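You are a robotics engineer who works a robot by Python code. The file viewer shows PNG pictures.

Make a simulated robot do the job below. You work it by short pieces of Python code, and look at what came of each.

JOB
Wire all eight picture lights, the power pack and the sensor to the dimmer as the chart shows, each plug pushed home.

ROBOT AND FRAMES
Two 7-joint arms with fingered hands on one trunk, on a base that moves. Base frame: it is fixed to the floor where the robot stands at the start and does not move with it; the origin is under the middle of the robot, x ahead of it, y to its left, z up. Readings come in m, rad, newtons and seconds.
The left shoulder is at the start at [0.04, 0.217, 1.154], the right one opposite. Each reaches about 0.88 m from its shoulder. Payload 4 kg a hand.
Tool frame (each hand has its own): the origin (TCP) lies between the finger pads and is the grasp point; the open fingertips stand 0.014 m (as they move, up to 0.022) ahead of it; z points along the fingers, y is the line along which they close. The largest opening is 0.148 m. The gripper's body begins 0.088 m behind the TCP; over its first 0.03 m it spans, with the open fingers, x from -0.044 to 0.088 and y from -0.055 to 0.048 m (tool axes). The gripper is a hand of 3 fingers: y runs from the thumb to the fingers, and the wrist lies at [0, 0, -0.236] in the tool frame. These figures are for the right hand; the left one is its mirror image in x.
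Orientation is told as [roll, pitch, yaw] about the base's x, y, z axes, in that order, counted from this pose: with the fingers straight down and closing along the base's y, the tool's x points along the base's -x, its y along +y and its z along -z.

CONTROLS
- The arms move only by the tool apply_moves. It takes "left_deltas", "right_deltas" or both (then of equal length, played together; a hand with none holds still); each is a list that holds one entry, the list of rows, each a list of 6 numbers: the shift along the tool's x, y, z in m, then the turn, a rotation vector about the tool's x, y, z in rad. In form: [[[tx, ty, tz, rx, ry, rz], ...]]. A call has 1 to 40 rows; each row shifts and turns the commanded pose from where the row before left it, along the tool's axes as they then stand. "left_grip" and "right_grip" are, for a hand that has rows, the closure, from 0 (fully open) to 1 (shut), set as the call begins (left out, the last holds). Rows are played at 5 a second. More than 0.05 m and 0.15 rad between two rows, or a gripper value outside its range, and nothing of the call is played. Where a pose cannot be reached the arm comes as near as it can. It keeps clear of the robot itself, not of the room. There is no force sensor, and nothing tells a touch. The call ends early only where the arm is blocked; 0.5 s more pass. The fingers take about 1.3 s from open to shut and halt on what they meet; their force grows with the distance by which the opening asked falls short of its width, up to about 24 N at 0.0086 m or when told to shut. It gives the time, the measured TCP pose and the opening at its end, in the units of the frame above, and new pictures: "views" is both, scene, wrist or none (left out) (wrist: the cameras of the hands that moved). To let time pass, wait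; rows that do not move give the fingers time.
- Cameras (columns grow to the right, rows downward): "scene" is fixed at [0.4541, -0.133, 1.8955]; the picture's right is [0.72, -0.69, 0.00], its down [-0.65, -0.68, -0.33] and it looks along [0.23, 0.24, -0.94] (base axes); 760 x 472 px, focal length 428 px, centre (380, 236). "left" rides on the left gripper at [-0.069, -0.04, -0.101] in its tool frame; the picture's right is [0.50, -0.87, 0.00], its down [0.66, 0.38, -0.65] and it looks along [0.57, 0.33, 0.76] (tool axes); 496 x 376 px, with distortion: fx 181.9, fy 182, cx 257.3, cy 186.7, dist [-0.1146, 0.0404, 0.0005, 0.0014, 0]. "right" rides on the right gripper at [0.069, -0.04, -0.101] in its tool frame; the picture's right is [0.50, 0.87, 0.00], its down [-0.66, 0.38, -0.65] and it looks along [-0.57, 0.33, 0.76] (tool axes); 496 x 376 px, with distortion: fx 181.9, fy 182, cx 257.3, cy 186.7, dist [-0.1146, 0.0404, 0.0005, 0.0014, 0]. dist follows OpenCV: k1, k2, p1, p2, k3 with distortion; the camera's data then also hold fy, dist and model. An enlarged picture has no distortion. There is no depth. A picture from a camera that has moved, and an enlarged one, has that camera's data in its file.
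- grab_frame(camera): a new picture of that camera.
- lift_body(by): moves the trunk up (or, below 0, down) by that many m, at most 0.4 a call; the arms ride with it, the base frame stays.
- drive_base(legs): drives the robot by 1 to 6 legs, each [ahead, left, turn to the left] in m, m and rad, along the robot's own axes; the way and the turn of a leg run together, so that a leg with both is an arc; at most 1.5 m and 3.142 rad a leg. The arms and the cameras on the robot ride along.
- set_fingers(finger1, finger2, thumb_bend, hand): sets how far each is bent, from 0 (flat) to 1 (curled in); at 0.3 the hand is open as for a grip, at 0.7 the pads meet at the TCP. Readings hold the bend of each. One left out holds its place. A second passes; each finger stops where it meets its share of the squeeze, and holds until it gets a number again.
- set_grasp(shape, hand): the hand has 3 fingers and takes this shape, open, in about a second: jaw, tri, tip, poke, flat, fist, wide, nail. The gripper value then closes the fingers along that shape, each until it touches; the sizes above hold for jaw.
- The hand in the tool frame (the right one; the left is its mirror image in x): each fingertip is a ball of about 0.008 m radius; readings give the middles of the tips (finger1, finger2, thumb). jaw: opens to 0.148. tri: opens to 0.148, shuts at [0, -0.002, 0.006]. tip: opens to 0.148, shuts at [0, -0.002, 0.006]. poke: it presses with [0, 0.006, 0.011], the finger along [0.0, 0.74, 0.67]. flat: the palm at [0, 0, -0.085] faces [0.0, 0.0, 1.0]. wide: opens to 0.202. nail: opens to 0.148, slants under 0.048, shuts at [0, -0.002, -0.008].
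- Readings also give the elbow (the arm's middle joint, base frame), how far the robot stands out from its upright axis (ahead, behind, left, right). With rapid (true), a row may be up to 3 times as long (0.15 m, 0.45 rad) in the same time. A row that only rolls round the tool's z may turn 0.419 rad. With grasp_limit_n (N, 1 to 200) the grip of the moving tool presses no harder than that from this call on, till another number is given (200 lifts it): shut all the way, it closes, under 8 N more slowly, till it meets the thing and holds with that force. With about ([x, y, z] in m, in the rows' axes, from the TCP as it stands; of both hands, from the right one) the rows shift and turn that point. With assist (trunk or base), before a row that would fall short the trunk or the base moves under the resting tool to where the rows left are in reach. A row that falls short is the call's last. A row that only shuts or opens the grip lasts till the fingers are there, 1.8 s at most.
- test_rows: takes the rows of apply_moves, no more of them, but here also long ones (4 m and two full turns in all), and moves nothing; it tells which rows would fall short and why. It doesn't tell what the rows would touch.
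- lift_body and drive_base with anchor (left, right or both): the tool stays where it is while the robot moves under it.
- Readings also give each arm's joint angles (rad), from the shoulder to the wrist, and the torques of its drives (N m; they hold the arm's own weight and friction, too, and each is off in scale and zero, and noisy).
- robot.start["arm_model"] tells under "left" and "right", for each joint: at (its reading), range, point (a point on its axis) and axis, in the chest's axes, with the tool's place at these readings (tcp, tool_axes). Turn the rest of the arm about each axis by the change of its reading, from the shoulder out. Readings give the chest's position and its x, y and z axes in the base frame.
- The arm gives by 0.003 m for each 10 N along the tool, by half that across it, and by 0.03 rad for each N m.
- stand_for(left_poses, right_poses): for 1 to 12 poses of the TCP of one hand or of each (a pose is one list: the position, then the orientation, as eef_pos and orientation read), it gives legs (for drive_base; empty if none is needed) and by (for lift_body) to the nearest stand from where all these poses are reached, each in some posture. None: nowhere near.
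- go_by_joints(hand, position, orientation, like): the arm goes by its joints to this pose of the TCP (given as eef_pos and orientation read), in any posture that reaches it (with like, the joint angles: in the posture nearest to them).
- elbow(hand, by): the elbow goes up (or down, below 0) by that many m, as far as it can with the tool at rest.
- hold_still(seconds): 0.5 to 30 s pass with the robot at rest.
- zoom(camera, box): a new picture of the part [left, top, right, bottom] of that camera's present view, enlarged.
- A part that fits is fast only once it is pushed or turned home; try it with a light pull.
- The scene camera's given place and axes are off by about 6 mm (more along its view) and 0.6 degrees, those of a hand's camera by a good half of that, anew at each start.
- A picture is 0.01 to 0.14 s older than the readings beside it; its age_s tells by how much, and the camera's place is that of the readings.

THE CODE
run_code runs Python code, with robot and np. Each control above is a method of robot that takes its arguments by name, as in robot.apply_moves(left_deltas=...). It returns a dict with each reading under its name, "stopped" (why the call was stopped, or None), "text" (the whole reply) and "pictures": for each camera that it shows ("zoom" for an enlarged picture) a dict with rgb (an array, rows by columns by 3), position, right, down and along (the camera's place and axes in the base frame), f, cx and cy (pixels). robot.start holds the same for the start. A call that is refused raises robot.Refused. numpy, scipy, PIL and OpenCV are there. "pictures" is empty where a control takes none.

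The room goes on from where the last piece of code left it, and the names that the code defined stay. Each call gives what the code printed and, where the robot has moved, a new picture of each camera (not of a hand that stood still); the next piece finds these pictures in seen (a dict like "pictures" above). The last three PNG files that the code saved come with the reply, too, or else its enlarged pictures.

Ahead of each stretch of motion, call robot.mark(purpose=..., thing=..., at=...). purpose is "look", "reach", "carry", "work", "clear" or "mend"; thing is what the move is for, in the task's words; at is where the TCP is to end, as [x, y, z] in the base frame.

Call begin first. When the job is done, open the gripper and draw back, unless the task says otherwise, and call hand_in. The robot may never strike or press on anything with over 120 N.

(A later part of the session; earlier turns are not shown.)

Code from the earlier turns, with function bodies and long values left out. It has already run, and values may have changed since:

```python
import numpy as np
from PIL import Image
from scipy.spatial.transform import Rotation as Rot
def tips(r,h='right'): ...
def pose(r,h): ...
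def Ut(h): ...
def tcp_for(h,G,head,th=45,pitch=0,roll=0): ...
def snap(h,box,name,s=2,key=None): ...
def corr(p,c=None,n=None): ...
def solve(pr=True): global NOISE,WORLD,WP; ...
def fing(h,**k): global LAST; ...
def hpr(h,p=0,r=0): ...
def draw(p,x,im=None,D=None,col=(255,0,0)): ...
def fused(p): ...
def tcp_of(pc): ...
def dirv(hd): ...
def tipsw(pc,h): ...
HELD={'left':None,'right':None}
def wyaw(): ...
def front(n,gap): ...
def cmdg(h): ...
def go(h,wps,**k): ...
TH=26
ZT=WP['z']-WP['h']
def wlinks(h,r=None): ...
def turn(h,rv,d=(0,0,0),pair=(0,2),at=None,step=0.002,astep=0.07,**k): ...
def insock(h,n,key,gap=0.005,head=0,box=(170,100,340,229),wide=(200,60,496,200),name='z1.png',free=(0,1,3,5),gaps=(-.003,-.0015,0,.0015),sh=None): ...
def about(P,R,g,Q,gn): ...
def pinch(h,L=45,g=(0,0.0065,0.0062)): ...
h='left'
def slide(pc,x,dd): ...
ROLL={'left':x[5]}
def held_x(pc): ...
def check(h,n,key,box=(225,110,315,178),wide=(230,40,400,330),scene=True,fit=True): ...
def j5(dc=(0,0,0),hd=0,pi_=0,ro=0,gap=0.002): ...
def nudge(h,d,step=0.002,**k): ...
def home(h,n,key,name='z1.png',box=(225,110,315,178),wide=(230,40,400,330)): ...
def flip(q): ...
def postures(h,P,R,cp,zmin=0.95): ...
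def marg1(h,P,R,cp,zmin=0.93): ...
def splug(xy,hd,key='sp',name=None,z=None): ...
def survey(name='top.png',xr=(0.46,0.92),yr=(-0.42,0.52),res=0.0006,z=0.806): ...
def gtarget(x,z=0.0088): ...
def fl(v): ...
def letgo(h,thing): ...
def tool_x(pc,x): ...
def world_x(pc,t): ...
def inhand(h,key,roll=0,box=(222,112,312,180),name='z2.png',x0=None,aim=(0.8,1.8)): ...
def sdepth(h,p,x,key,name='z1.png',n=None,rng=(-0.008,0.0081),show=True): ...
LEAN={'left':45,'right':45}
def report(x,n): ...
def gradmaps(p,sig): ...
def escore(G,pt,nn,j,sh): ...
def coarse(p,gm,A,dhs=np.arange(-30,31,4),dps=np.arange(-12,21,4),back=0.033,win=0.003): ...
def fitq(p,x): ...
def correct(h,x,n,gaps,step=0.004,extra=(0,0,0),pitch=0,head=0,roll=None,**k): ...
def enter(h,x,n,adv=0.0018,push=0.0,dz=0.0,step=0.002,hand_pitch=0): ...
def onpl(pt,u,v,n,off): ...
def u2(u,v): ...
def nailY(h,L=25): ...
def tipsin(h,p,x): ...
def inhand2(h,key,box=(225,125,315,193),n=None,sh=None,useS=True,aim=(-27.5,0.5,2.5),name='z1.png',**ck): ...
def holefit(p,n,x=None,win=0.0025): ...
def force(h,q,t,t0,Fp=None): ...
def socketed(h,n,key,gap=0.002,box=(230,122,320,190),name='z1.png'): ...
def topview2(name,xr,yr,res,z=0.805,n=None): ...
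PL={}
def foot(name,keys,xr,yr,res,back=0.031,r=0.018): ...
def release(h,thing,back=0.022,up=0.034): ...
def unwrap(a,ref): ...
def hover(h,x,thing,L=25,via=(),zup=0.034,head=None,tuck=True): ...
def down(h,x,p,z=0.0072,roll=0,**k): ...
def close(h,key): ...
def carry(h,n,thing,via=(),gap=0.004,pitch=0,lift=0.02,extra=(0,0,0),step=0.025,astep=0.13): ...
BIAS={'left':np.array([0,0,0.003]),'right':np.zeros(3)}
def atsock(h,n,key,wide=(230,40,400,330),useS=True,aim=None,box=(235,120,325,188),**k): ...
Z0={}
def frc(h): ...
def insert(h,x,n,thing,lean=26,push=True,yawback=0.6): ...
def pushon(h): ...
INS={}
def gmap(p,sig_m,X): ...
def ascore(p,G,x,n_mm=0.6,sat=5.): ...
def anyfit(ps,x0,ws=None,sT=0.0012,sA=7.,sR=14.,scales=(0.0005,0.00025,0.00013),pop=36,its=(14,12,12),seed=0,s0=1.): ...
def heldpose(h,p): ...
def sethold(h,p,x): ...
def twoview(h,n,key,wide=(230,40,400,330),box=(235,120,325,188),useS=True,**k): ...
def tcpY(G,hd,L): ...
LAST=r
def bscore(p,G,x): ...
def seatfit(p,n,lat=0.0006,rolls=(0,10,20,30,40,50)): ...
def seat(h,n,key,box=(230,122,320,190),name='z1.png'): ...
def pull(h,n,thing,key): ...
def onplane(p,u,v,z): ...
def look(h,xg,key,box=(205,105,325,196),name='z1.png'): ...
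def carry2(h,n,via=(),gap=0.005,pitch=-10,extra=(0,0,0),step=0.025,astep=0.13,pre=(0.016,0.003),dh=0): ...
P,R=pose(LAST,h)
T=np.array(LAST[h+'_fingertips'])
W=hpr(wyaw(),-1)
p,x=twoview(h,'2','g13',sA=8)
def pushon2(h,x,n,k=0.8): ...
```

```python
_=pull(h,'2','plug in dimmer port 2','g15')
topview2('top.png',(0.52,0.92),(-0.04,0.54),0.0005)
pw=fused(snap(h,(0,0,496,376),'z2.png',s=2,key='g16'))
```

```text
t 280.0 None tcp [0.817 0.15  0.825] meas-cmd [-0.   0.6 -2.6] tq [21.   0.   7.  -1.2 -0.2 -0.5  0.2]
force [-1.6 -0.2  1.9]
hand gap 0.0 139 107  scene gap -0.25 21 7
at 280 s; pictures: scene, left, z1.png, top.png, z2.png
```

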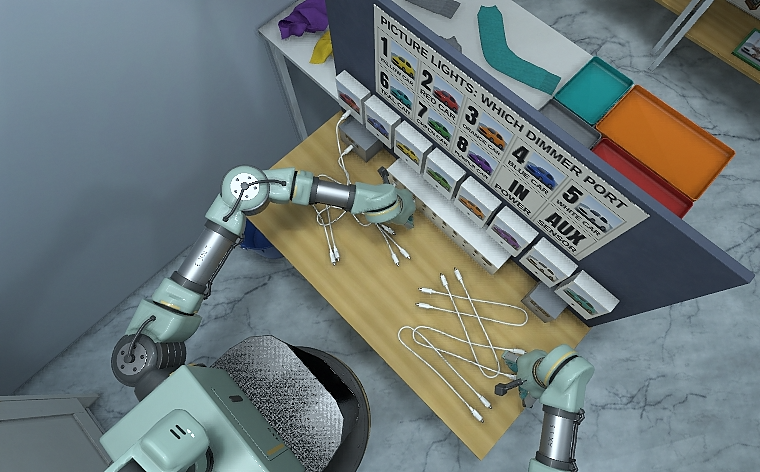

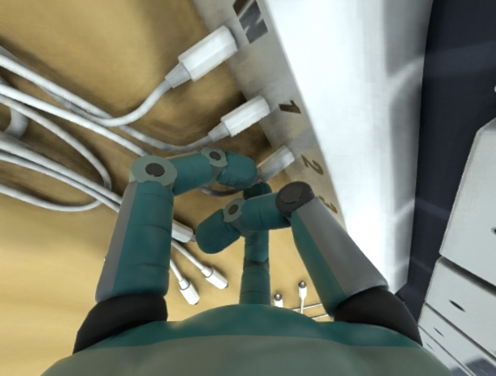

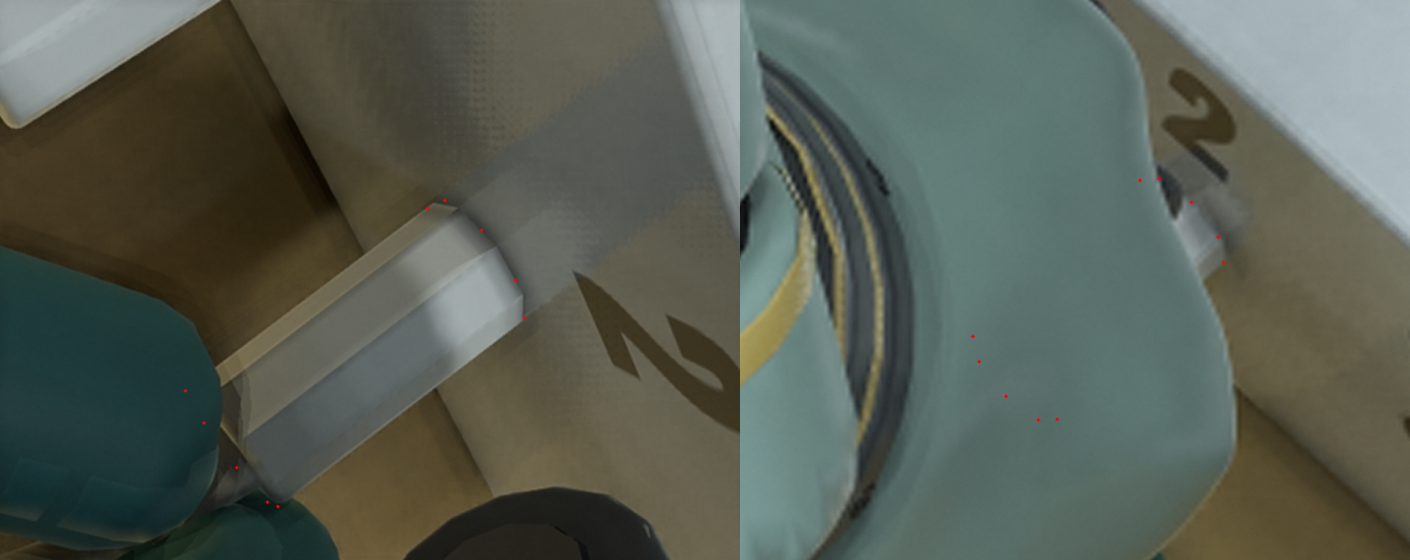

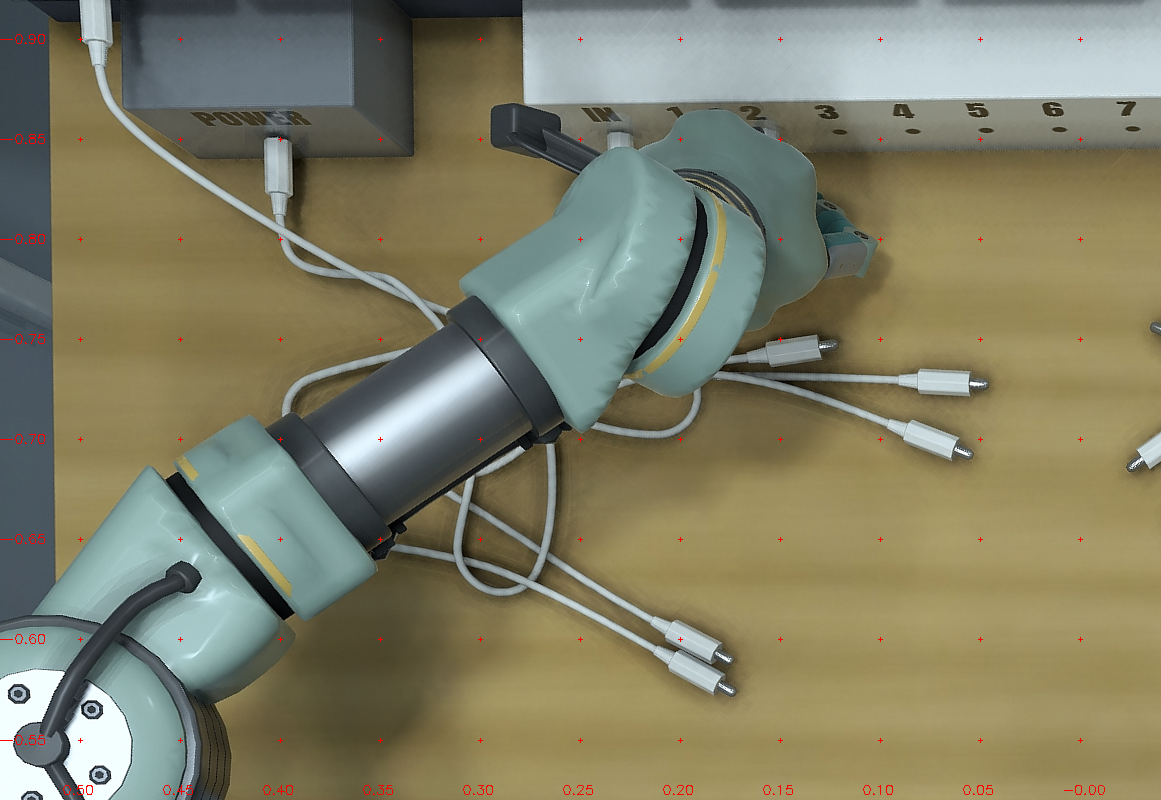

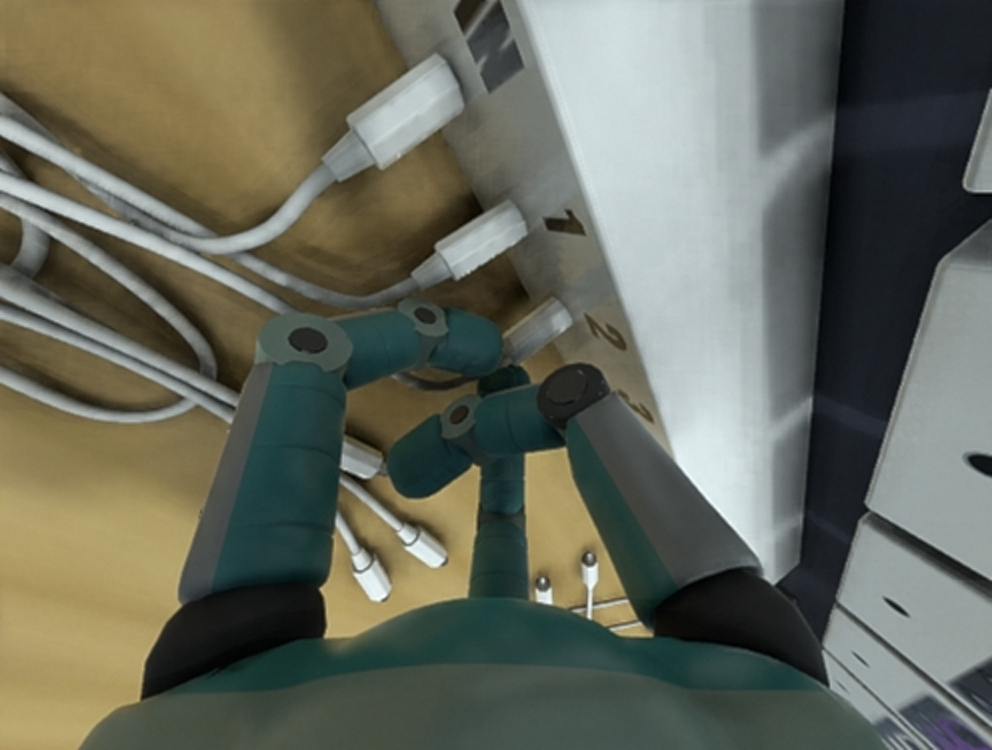

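```python
PL['D2'],im1=splug((0.746,0.131),-83,key='spD')
PL['E1'],im2=splug((0.728,0.055),-92,key='spE1')
PL['E2'],im3=splug((0.694,0.063),-112,key='spE2')
Image.fromarray(np.hstack([im1,im2,im3])).resize((1500,430)).save('z1.png')
foot('top.png',['D2','E1','E2'],(0.66,0.80),(0.03,0.22),0.00018,back=0.030,r=0.015)
```

```text
scene plug [0.7461, 0.13, 0.8074, -81.2629, 0.0, 7.9699] (0.39, [145])
scene plug [0.7277, 0.0545, 0.8074, -92.9275, 0.0, 5.2576] (0.22, [143])
scene plug [0.695, 0.0621, 0.8074, -111.0216, 0.0, 15.3953] (0.27, [125])
at 280 s; pictures: z1.png, top.png
```

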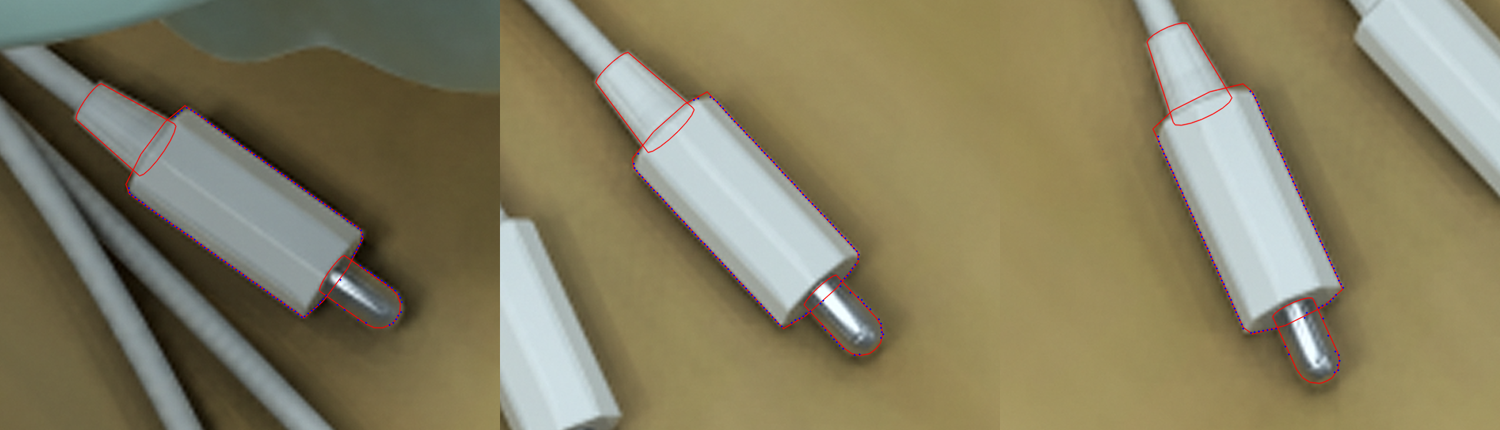

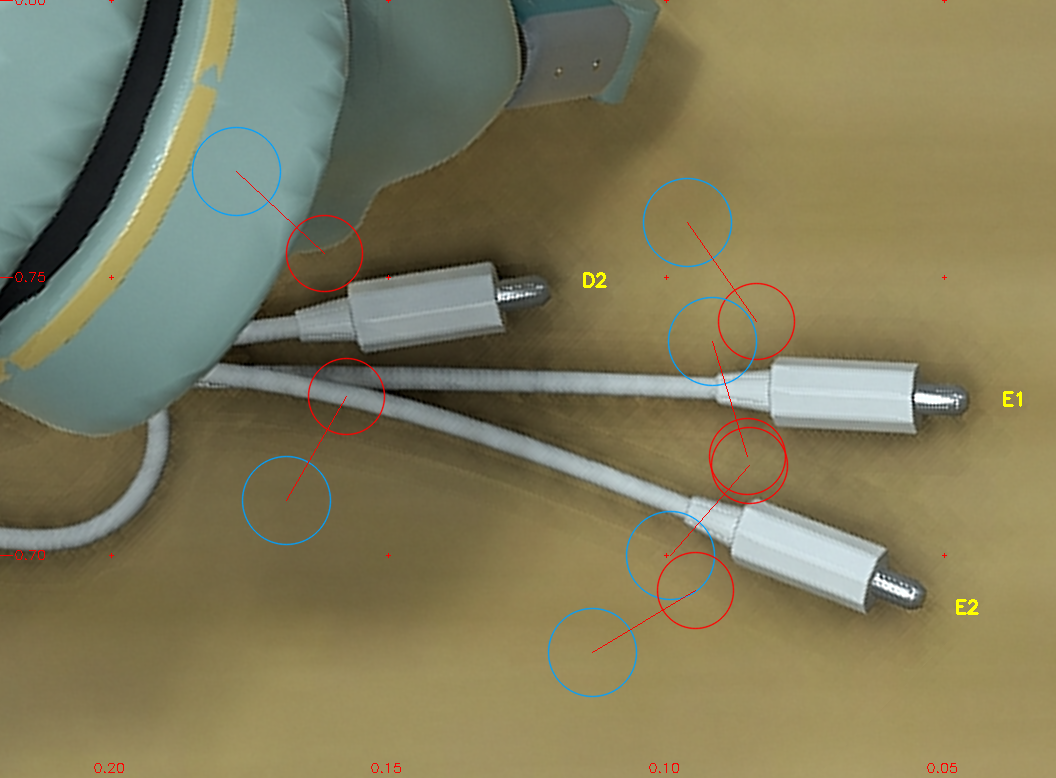

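```python
r=release(h,'plug in dimmer port 2')
nailY(h,25);Gh=np.array([0.731,0.152,ZT+0.043]);robot.mark(purpose='reach',thing='two cords lying beside the yellow light plug',at=fl(tcp_for(h,Gh-[0,0,0.031],-5,TH)[0]))
r=go(h,[(Gh,-5,0,0,0.016)],left_grip=0.905);tips(r,h);r=fing(h,thumb_bend=1.0)
pw=fused(snap(h,(120,60,360,240),None,s=2,key='h1'));im=pw['rgb'].copy()
for k in('D2','E1','E2'):im=draw(pw,PL[k],im)
Image.fromarray(im).save('z1.png');_=seat(None,'2','h1r',name='z2.png')
```

```text
bend [0.64, 0.64, 1.0] r [0.02  0.019 0.028] z [ 0.006  0.006 -0.038] pair dist 0.0504
t 284.7 left stop None G [0.73  0.151 0.842] hpr [-5.  -0.2  0.1] meas-cmd mm [-0.7 -0.5 -2.7] [-0.03 -0.21  0.06] q [ 1.81  0.56 -1.94  1.72 -2.19  1.29  0.82] tq [17.4  0.8  6.4 -1.5 -0.4 -0.4  0.1]
bend [0.71, 0.71, 0.6] r [0.016 0.015 0.015] z [-0.008 -0.007 -0.008] pair dist 0.028
bend [0.71, 0.71, 1.0] r [0.016 0.015 0.027] z [-0.008 -0.007 -0.039] pair dist 0.0378
scene gap 0.0 147 121
at 286 s; pictures: scene, left, z1.png, z2.png
```

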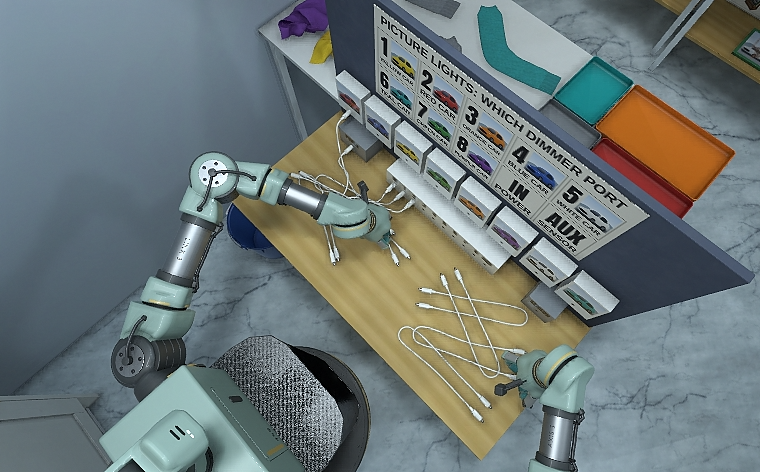

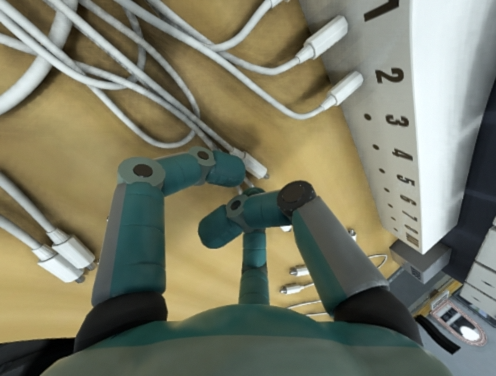

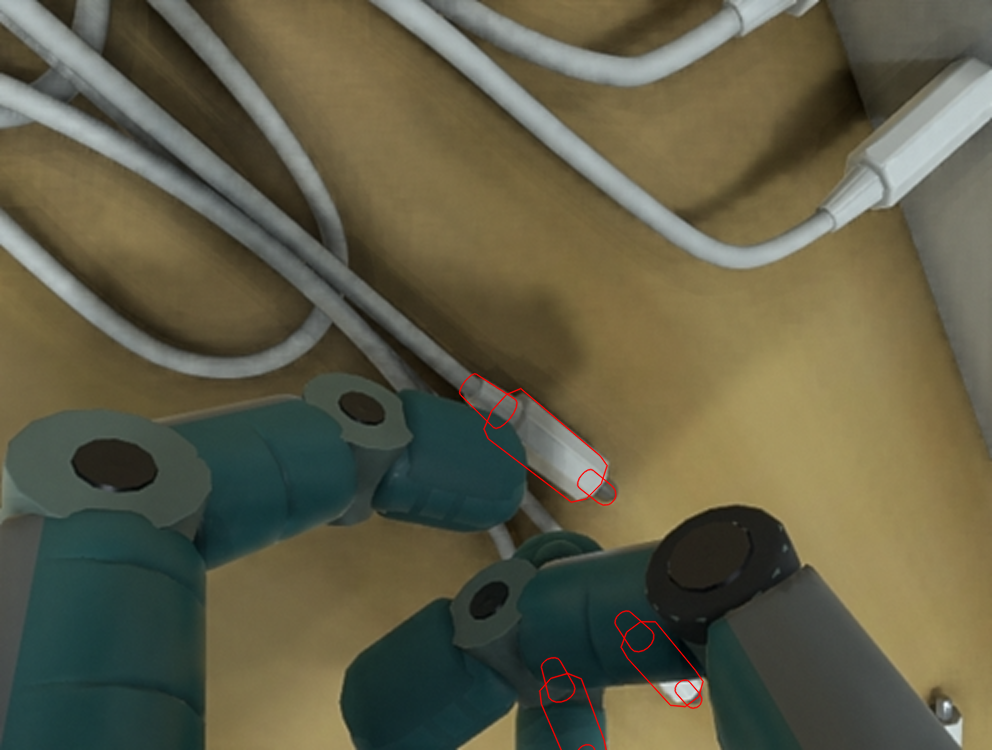

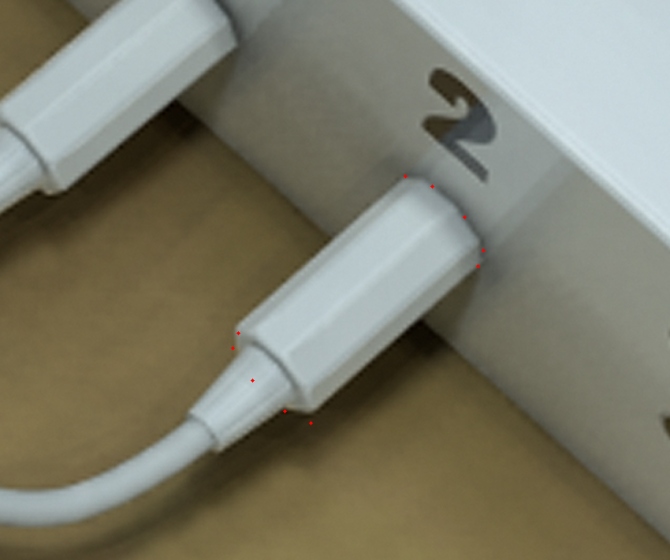

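```python
G,e=cmdg(h);t0=np.array(LAST[h+'_joint torques']);Gd=np.array([0.7315,0.1515,ZT+0.0142]);Ge=Gd+[-0.021,0.001,-0.001]
robot.mark(purpose='work',thing='rake two cords away from the yellow light plug',at=fl(tcp_for(h,Ge,-5,TH)[0]))
r=go(h,[(Gd+[0,0,0.006],*e,0.012),(Gd,*e,0.003),(Gd+[-0.003,0,-0.0005],*e,0.003),(Ge,*e,0.005)])
print('force',force(h,r[h+'_joint angles'],r[h+'_joint torques'],t0),r[h+'_fingertips'][:2])
x=PL['D2'];Gh=gtarget(x,0.0083)+[0,0,0.0367]-0.004*dirv(x[3]);robot.mark(purpose='reach',thing='plug for the yellow light',at=fl(tcp_for(h,gtarget(x),x[3],TH)[0]))
r=go(h,[(Ge+[0,0,0.02],-10,0,0,0.012),(Gh,x[3],0,0,0.03)],astep=0.14);tips(r,h)
p,x=look(h,PL['D2'],'h2');tipsin(h,p,x)
pw=fused(snap(h,(120,60,360,240),'z2.png',s=2,key='h3'))
```

```text
t 288.3 left stop None G [0.711 0.153 0.812] hpr [-5.  -0.3  0.2] meas-cmd mm [ 0.5  0.6 -2.6] [ 0.03 -0.27  0.23] q [ 1.78  0.57 -1.99  1.8  -2.26  1.26  0.92] tq [15.1  1.   5.5 -0.7  0.   0.2  0.2]
force [-1.3  0.7 -3.1] [[-0.0128, 0.0066, -0.0094], [0.0131, 0.0067, -0.0075]]
t 292.2 left stop None G [0.742 0.163 0.845] hpr [-81.3  -0.    0.3] meas-cmd mm [ 0.5 -0.3 -1. ] [-0.03 -0.04  0.29] q [ 1.72  0.6  -1.84  1.29 -1.45  1.32 -1.22] tq [18.6  0.6  6.6 -1.4  0.1 -0.3  0.2]
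bend [0.71, 0.72, 1.0] r [0.015 0.015 0.028] z [-0.008 -0.007 -0.041] pair dist 0.0407
hand plug [0.7463, 0.1298, 0.8074, -73.1804, 0.0, 17.2217] (1.15, [57]) 839 vs guess [ 0.2 -0.2  0.   8.1  0.   0. ]
 with pitch [0.7464, 0.1302, 0.8074, -79.9041, 5.0959, 10.0933] (0.32, [156]) 2099
 (tail raised)
tips in plug frame [[-36.5, 13.1, 33.5], [-35.7, -12.7, 33.5]]
at 292 s; pictures: scene, left, z1.png, z2.png
```

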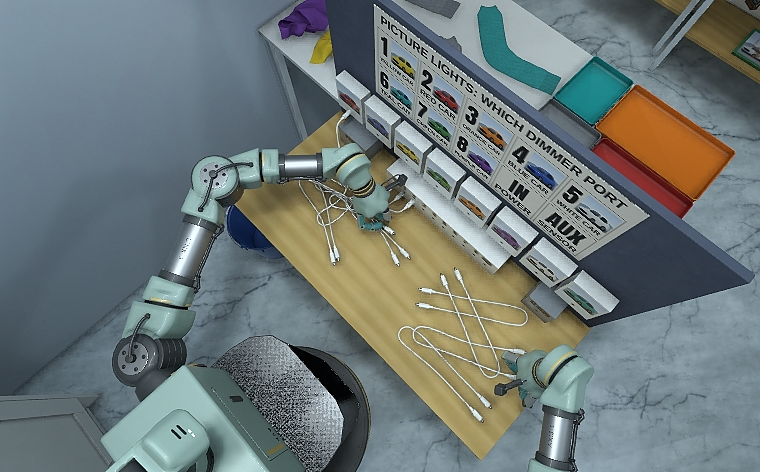

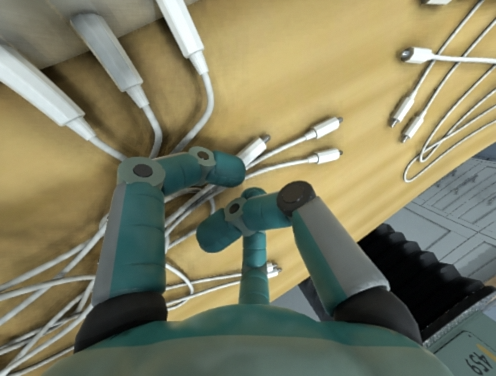

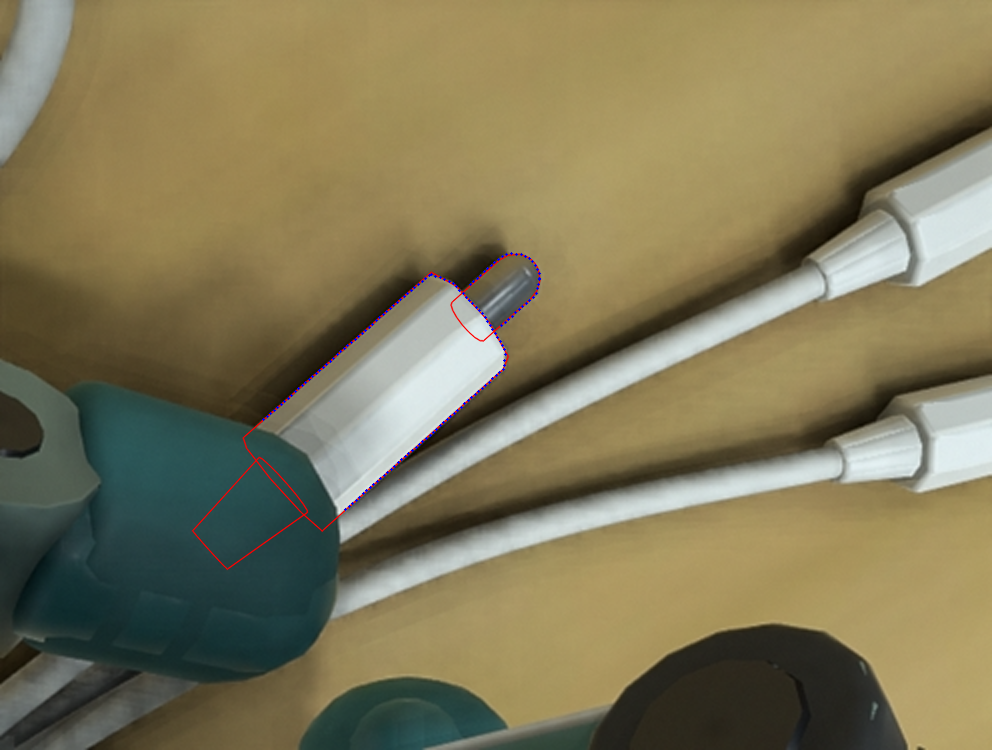

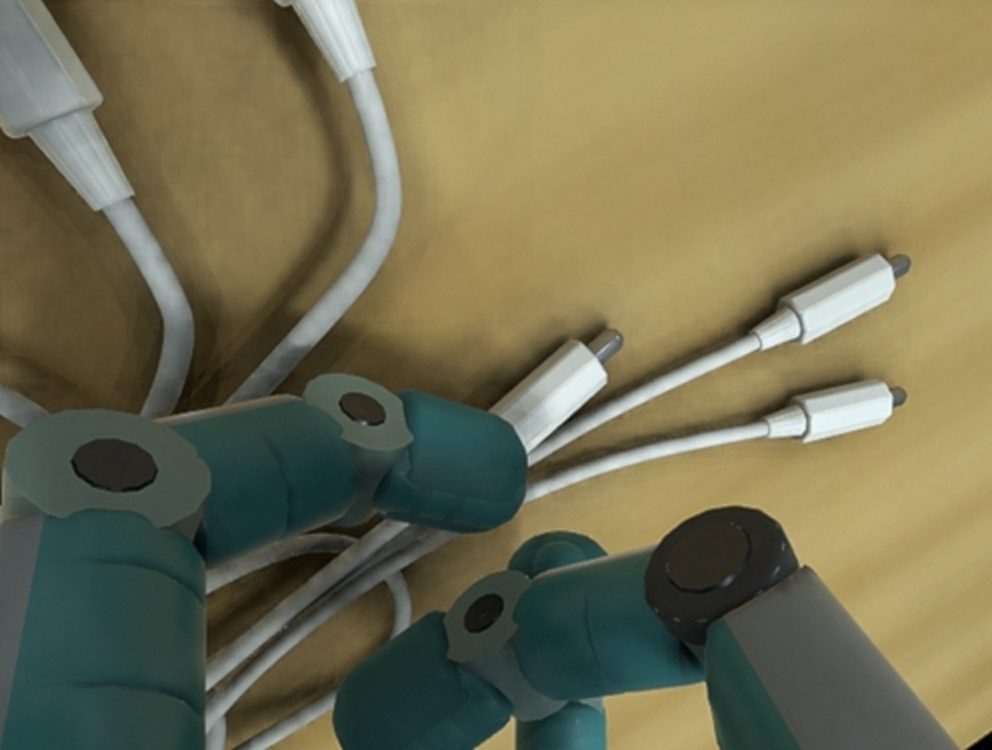

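```python
W=hpr(x[3]);b=corr(snap('scene',[372,214,412,246],'z2.png',s=2,key='h4'))
for nm,pts in(('E1',[(345,522),(420,470),(520,420),(680,342)]),('E2',[(340,597),(420,555),(520,520),(680,482)])):
    for z in(0.002,0.006):print(nm,z,[(((onplane(p,u,v,ZT+z)-x[:3])@W)[:2]*1e3).round(1).tolist() for u,v in pts])
for nm,pts in(('D2',[(10,700),(50,672)]),('E1',[(10,730),(100,672)]),('E2',[(50,745),(170,688)])):
    for z in(0.004,0.008,0.012):print(nm,z,[(((onplane(p,u,v,ZT+z)-x[:3])@W)[:2]*1e3).round(1).tolist() for u,v in pts])
foot('top.png',['D2'],(0.68,0.80),(0.03,0.22),0.00018,back=0.030,r=0.015)
```

```text
E1 0.002 [[-22.8, -11.0], [-12.7, -11.9], [-0.3, -15.1], [20.0, -20.4]]
E1 0.006 [[-22.9, -8.9], [-13.1, -9.8], [-1.1, -12.9], [18.7, -18.1]]
E2 0.002 [[-28.5, -18.0], [-18.4, -20.4], [-6.7, -25.2], [11.8, -35.4]]
E2 0.006 [[-28.4, -15.7], [-18.7, -18.0], [-7.3, -22.8], [10.7, -32.7]]
D2 0.004 [[-62.0, -1.2], [-57.0, -1.6]]
D2 0.008 [[-61.0, 0.7], [-56.1, 0.3]]
D2 0.012 [[-60.1, 2.5], [-55.3, 2.1]]
E1 0.004 [[-64.4, -3.8], [-53.3, -5.3]]
E1 0.008 [[-63.3, -1.9], [-52.5, -3.3]]
E1 0.012 [[-62.3, -0.0], [-51.8, -1.4]]
E2 0.004 [[-62.7, -8.2], [-49.1, -12.1]]
E2 0.008 [[-61.7, -6.2], [-48.5, -9.9]]
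E2 0.012 [[-60.7, -4.1], [-47.9, -7.8]]
at 292 s; pictures: z2.png, top.png
```

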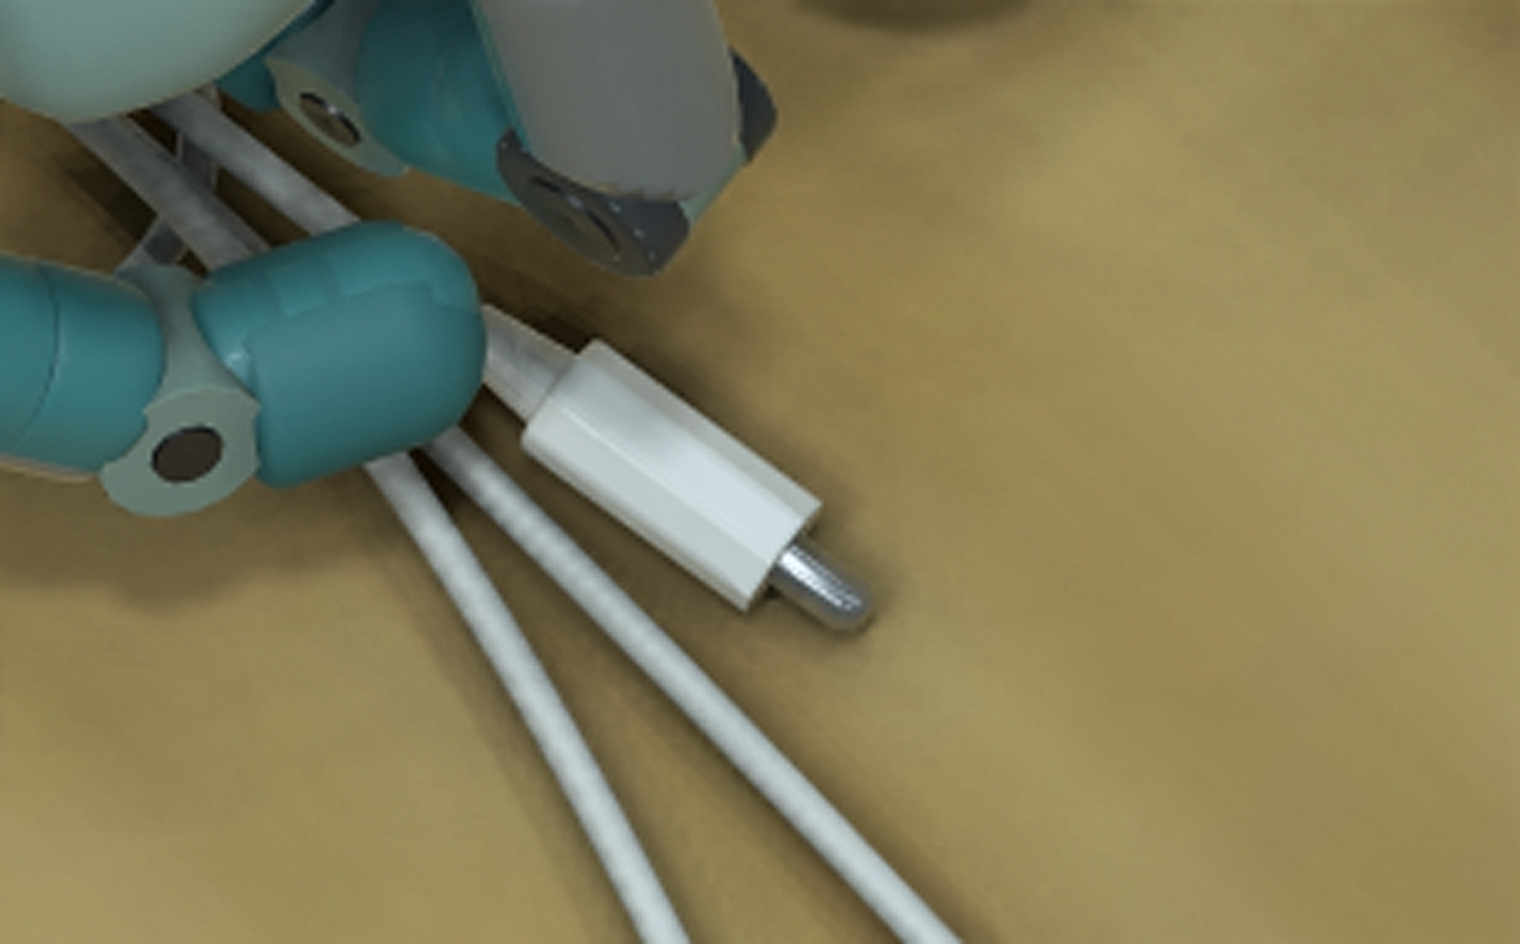

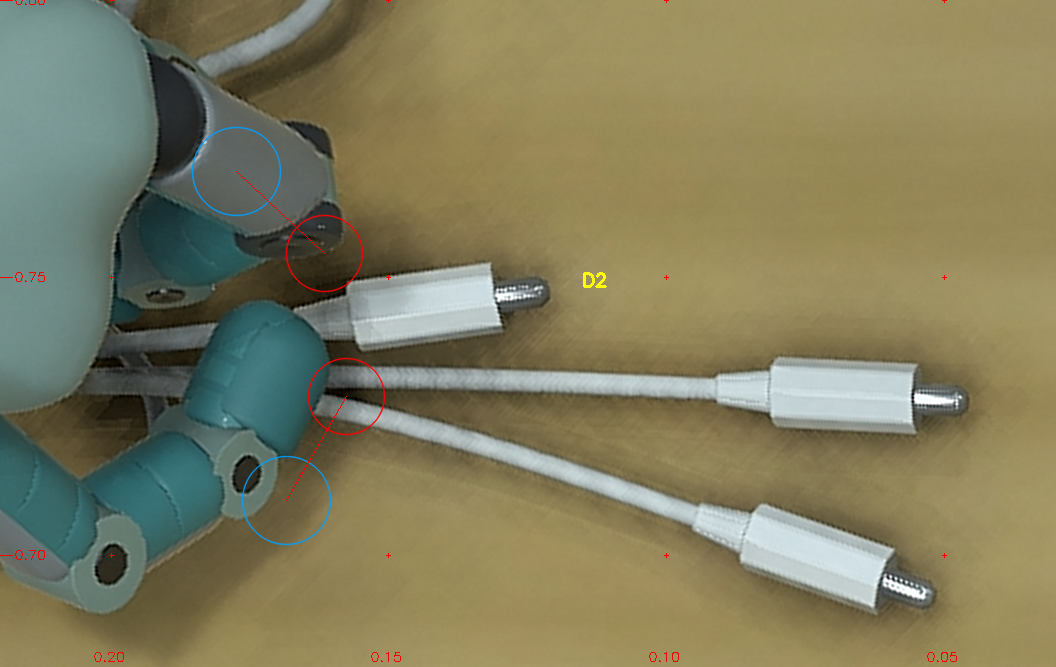

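```python
r=down(h,x,p,z=0.0117)
p,x=look(h,x,'h5',box=(215,115,325,198));t=tipsin(h,p,x)
```

```text
t 294.0 left stop None G [0.741 0.159 0.814] hpr [-79.8   0.3   0.1] meas-cmd mm [-0.3 -0.2  0.2] [0.06 0.27 0.27] q [ 1.64  0.59 -1.84  1.29 -1.47  1.24 -1.17] tq [18.9  0.3  6.2 -1.3  0.2 -0.1  0.2]
force [-0.9  0.2  0.2] [[-0.0127, 0.008, -0.008], [0.0131, 0.0067, -0.0075]]
hand plug [0.7447, 0.1296, 0.8074, -80.511, 5.0959, 15.8413] (0.49, [86]) 822 vs guess [-1.7 -0.6  0.  -0.6  0.   0. ]
 with pitch [0.7449, 0.1284, 0.8074, -74.541, -6.1292, 15.803] (0.6, [89]) 881
tips in plug frame [[-30.8, 13.7, 2.1], [-29.1, -12.1, 2.4]]
at 294 s; pictures: scene, left, z1.png
```

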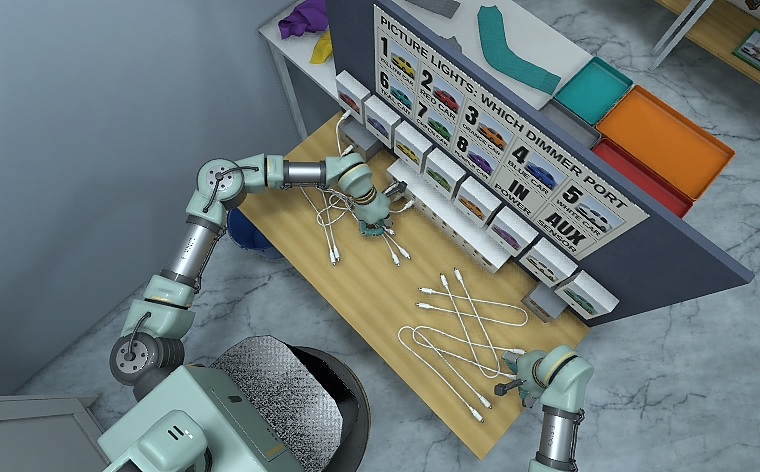

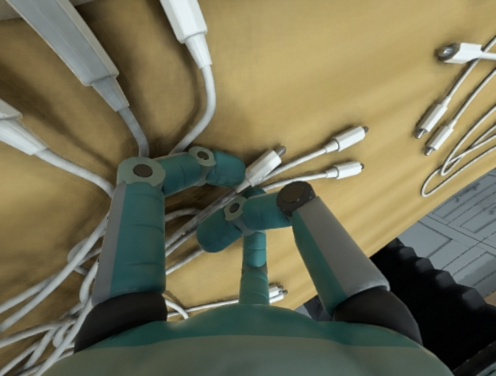

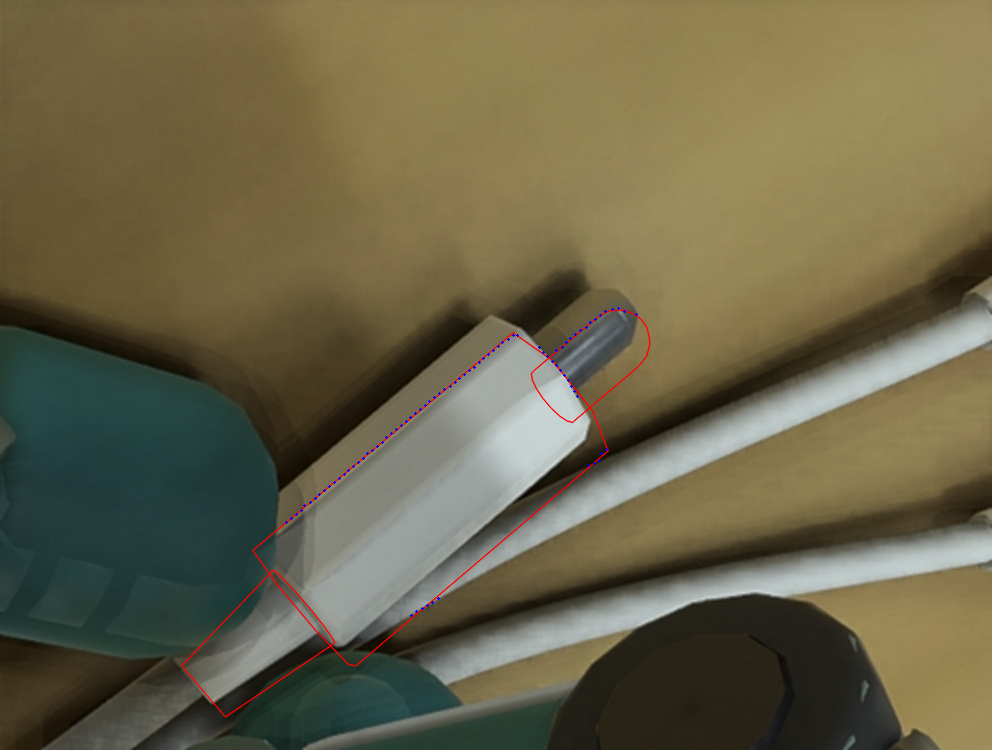

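```python
def cma(f_of,sc_n,scales,pop=36,its=(14,12,12),seed=0,s0=1.):
    rng=np.random.default_rng(seed);m=np.zeros(sc_n);C=np.eye(sc_n)*s0**2
    for s,it in zip(scales,its):
        f=f_of(s);best=(f(m),m.copy());C=C+np.eye(sc_n)*(s/0.0005*0.15)**2
        for k in range(it):
            Y=rng.multivariate_normal(m,C,pop*(3 if s==scales[0] and k<3 else 1));v=np.array([f(y) for y in Y]);o=np.argsort(-v)[:pop//4]
            if v[o[0]]>best[0]:best=(v[o[0]],Y[o[0]].copy())
            w=np.log(len(o)+.5)-np.log(np.arange(1,len(o)+1));w/=w.sum();d=Y[o]-m;m=w@Y[o];C=0.55*C+0.45*(d.T*w)@d
        if f(m)<best[0]:m=best[1]
    return m
def tablefit(ps,x0,sT=0.0015,sA=3.,sP=3.,sR=20.,seed=0,ws=None):
    """plug with its nose on the table: x, y, heading, pitch, roll"""
    sc=np.array([sT,sT,sA,sP,sR]);ws=ws or [1]*len(ps)
    def X(y):x=np.array(x0,float);x[[0,1,3,4,5]]+=y*sc;return x
    def f_of(s):
        Gs=[gmap(p,s,x0[:3]) for p in ps];return lambda y:sum(w*ascore(p,G,X(y)) for w,p,G in zip(ws,ps,Gs))-0.8*(y@y)
    x=X(cma(f_of,5,(0.0005,0.00025,0.00013),seed=seed));return x,[round(ascore(p,gmap(p,0.00013,x0[:3]),x)) for p in ps]
def look(h,xg,key,box=(205,105,325,196),name='z1.png',**k):
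    """plug on the table from the hand camera; its pitch is fitted too"""
    if h=='right':box=(496-box[2]+18,box[1],496-box[0]+18,box[3])
    p=fused(snap(h,box,None,s=2,key=key));xg=np.array(xg,float);R_=[tablefit([p],xg,seed=s,**k) for s in(0,1)];x,q=max(R_,key=lambda a:a[1][0])
    print('hand plug',x.round(4).tolist(),[a[1] for a in R_],'vs guess',((x-xg)*[1e3,1e3,1e3,1,1,0]).round(1))
    if name:Image.fromarray(draw(p,x)).save(name)
    return p,x
p,x=look(h,np.array([0.7464,0.1302,0.8074,-80,5,10]),'h5',box=(215,115,325,198));t=tipsin(h,p,x)
```

```text
hand plug [0.7468, 0.1302, 0.8074, -79.2836, 3.7701, 6.3157] [[242], [235]] vs guess [ 0.4  0.   0.   0.7 -1.2 -0. ]
tips in plug frame [[-30.2, 12.1, 2.9], [-29.1, -13.7, 3.1]]
at 294 s; pictures: z1.png
```

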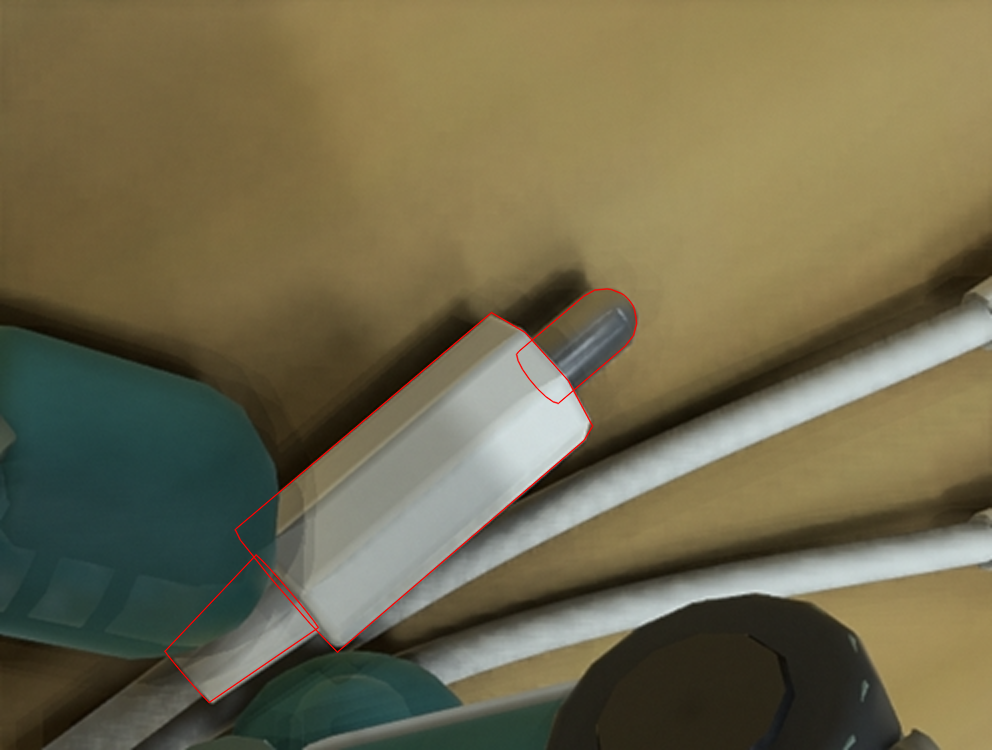

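```python
MID={'left':np.array([-31.5,1.6,4.0])*1e-3,'right':np.array([-31.5,0,2.5])*1e-3}
def held(h,key,box=(225,125,315,193),pitch=-9,roll=None,name='z1.png'):
    if h=='right':box=(496-box[2]+18,box[1],496-box[0]+18,box[3])
    p=fused(snap(h,box,None,s=2,key=key));Tw=tipsw(p,h);P,R=tcp_of(p);t=np.radians(LEAN[h]);f=np.array([0,-np.cos(t),np.sin(t)]);up=np.array([0,-np.sin(t),-np.cos(t)])
    W=R@np.stack([f,np.cross(up,f),up],1)@hpr(0,pitch);x0=np.r_[(Tw[0]+Tw[1])/2-W@MID[h],Rot.from_matrix(W).as_euler('ZYX',degrees=True)];x0[5]=ROLL[h] if roll is None else roll
    R_=[anyfit([p],x0,seed=s,sR=20) for s in(0,1)];x,q,m=max(R_,key=lambda a:a[1][0])
    v=x[:3]-p['position'];v/=np.linalg.norm(v);W=hpr(x[3],x[4]);dd=((Tw[0]+Tw[1])/2-W@MID[h]-x[:3])@v;x=slide(p,x,0.7*dd)
    print('score',[a[1] for a in R_],'slide',round(dd*1e3,1),end=' ');sethold(h,p,x)
    if name:Image.fromarray(draw(p,x)).resize((740,560)).save(name)
    return p,x
def close(h,key,roll=None):
    r=fing(h,finger1=0.92,finger2=0.92);T=np.array(r[h+'_fingertips']);print(T[:2].tolist(),'tip distance',round(np.linalg.norm(T[0]-T[1])*1e3,1))
    return held(h,key,roll=roll)
BIAS['left']=np.array([0,0,-0.001])
p,x=close(h,'h6',roll=x[5])
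```

```text
bend [0.75, 0.75, 1.0] r [0.008 0.009 0.026] z [-0.011 -0.01  -0.041] pair dist 0.0393
[[-0.0077, 0.0017, -0.0111], [0.0088, 0.0013, -0.0098]] tip distance 16.6
score [[219], [219]] slide -1.8 in hand: yaw,pitch [  1.2 -18. ] tips [[-31.1, 10.6, 4.7], [-30.9, -5.9, 3.6]]
at 295 s; pictures: scene, z1.png
```

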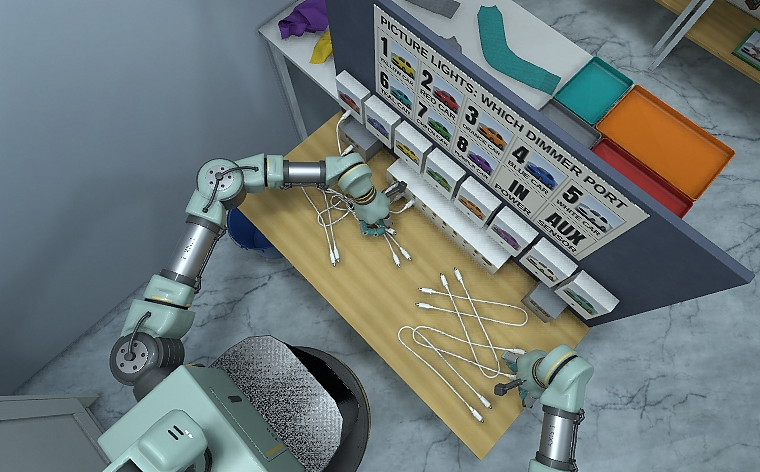

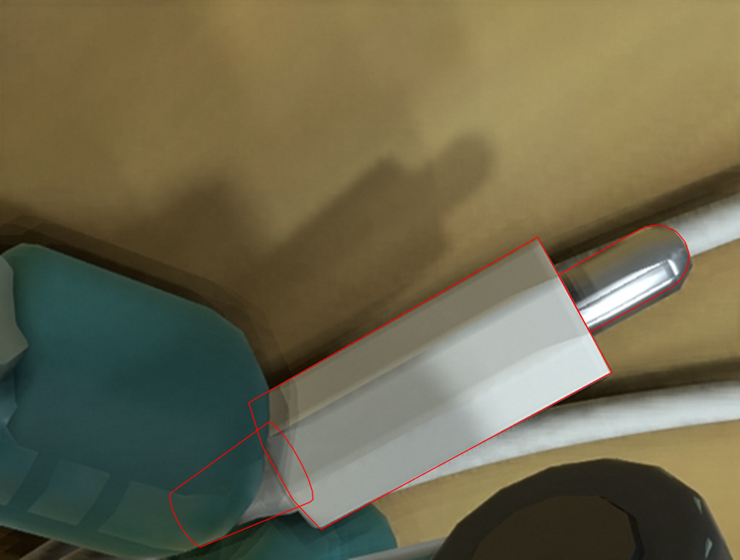

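```python
def carry(h,n,thing,via=(),lift=0.014,pitch=None,**k):
    G0,e0=cmdg(h);Z0[h]=np.array(LAST[h+'_joint torques']);pitch=min(e0[1]+3,0) if pitch is None else pitch
    robot.mark(purpose='carry',thing=thing,at=fl(tcp_for(h,front(n,0.005),wyaw(),TH,pitch)[0]))
    w=[(G0+[0,0,lift],e0[0]*0.96,e0[1],e0[2],0.009)]+[(np.array(v[0],float),v[1],pitch,0,v[2] if len(v)>2 else 0.028) for v in via]
    return carry2(h,n,via=w,pitch=pitch,**k)
r=carry(h,'yellow','cable from port 1 to the yellow light',via=[((0.772,0.160,0.872),-50),((0.82,0.205,0.915),-14)],gap=0.006);frc(h)
p,x=twoview(h,'yellow','h7')
```

```text
t 298.6 left stop None G [0.864 0.218 0.919] hpr [  0.7 -15.    0.4] meas-cmd mm [-1.   0.3  1.1] [0.02 0.01 0.36] q [ 1.87  0.46 -1.97  1.13 -1.83  1.34  0.27] tq [20.1 -0.4  6.1 -2.5 -0.3 -0.6  0.2]
[[-0.0071, 0.0032, -0.0108], [0.0087, 0.0004, -0.0101]] tip distance 16.1 elbow [0.4985, 0.3509, 1.1504]
force [2.9 1.4 0.7]
locate [-0.7  0.5 -1. ] hole [-0.   0.1 -0.1] 629 | mono [204] [ 0.1  0.4  0.   0.   0.1 -0.4]
tip-socket [-7.8  1.7 -1.9] F-socket [-16.9   1.7  -4.2] head,pitch 0.1 -14.2
scene hole [ 0.1 -0.   0. ] 586 slide -4.0 score 13 6 (bias used)
in hand: yaw,pitch [  1.3 -17.2] tips [[-32.8, 10.9, 6.2], [-30.3, -4.9, 5.9]]
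tip-socket [-7.3  0.4 -3.8] F-socket [-16.4   0.3  -6.1] head,pitch 0.1 -14.2
at 299 s; pictures: scene, left, z1.png
```

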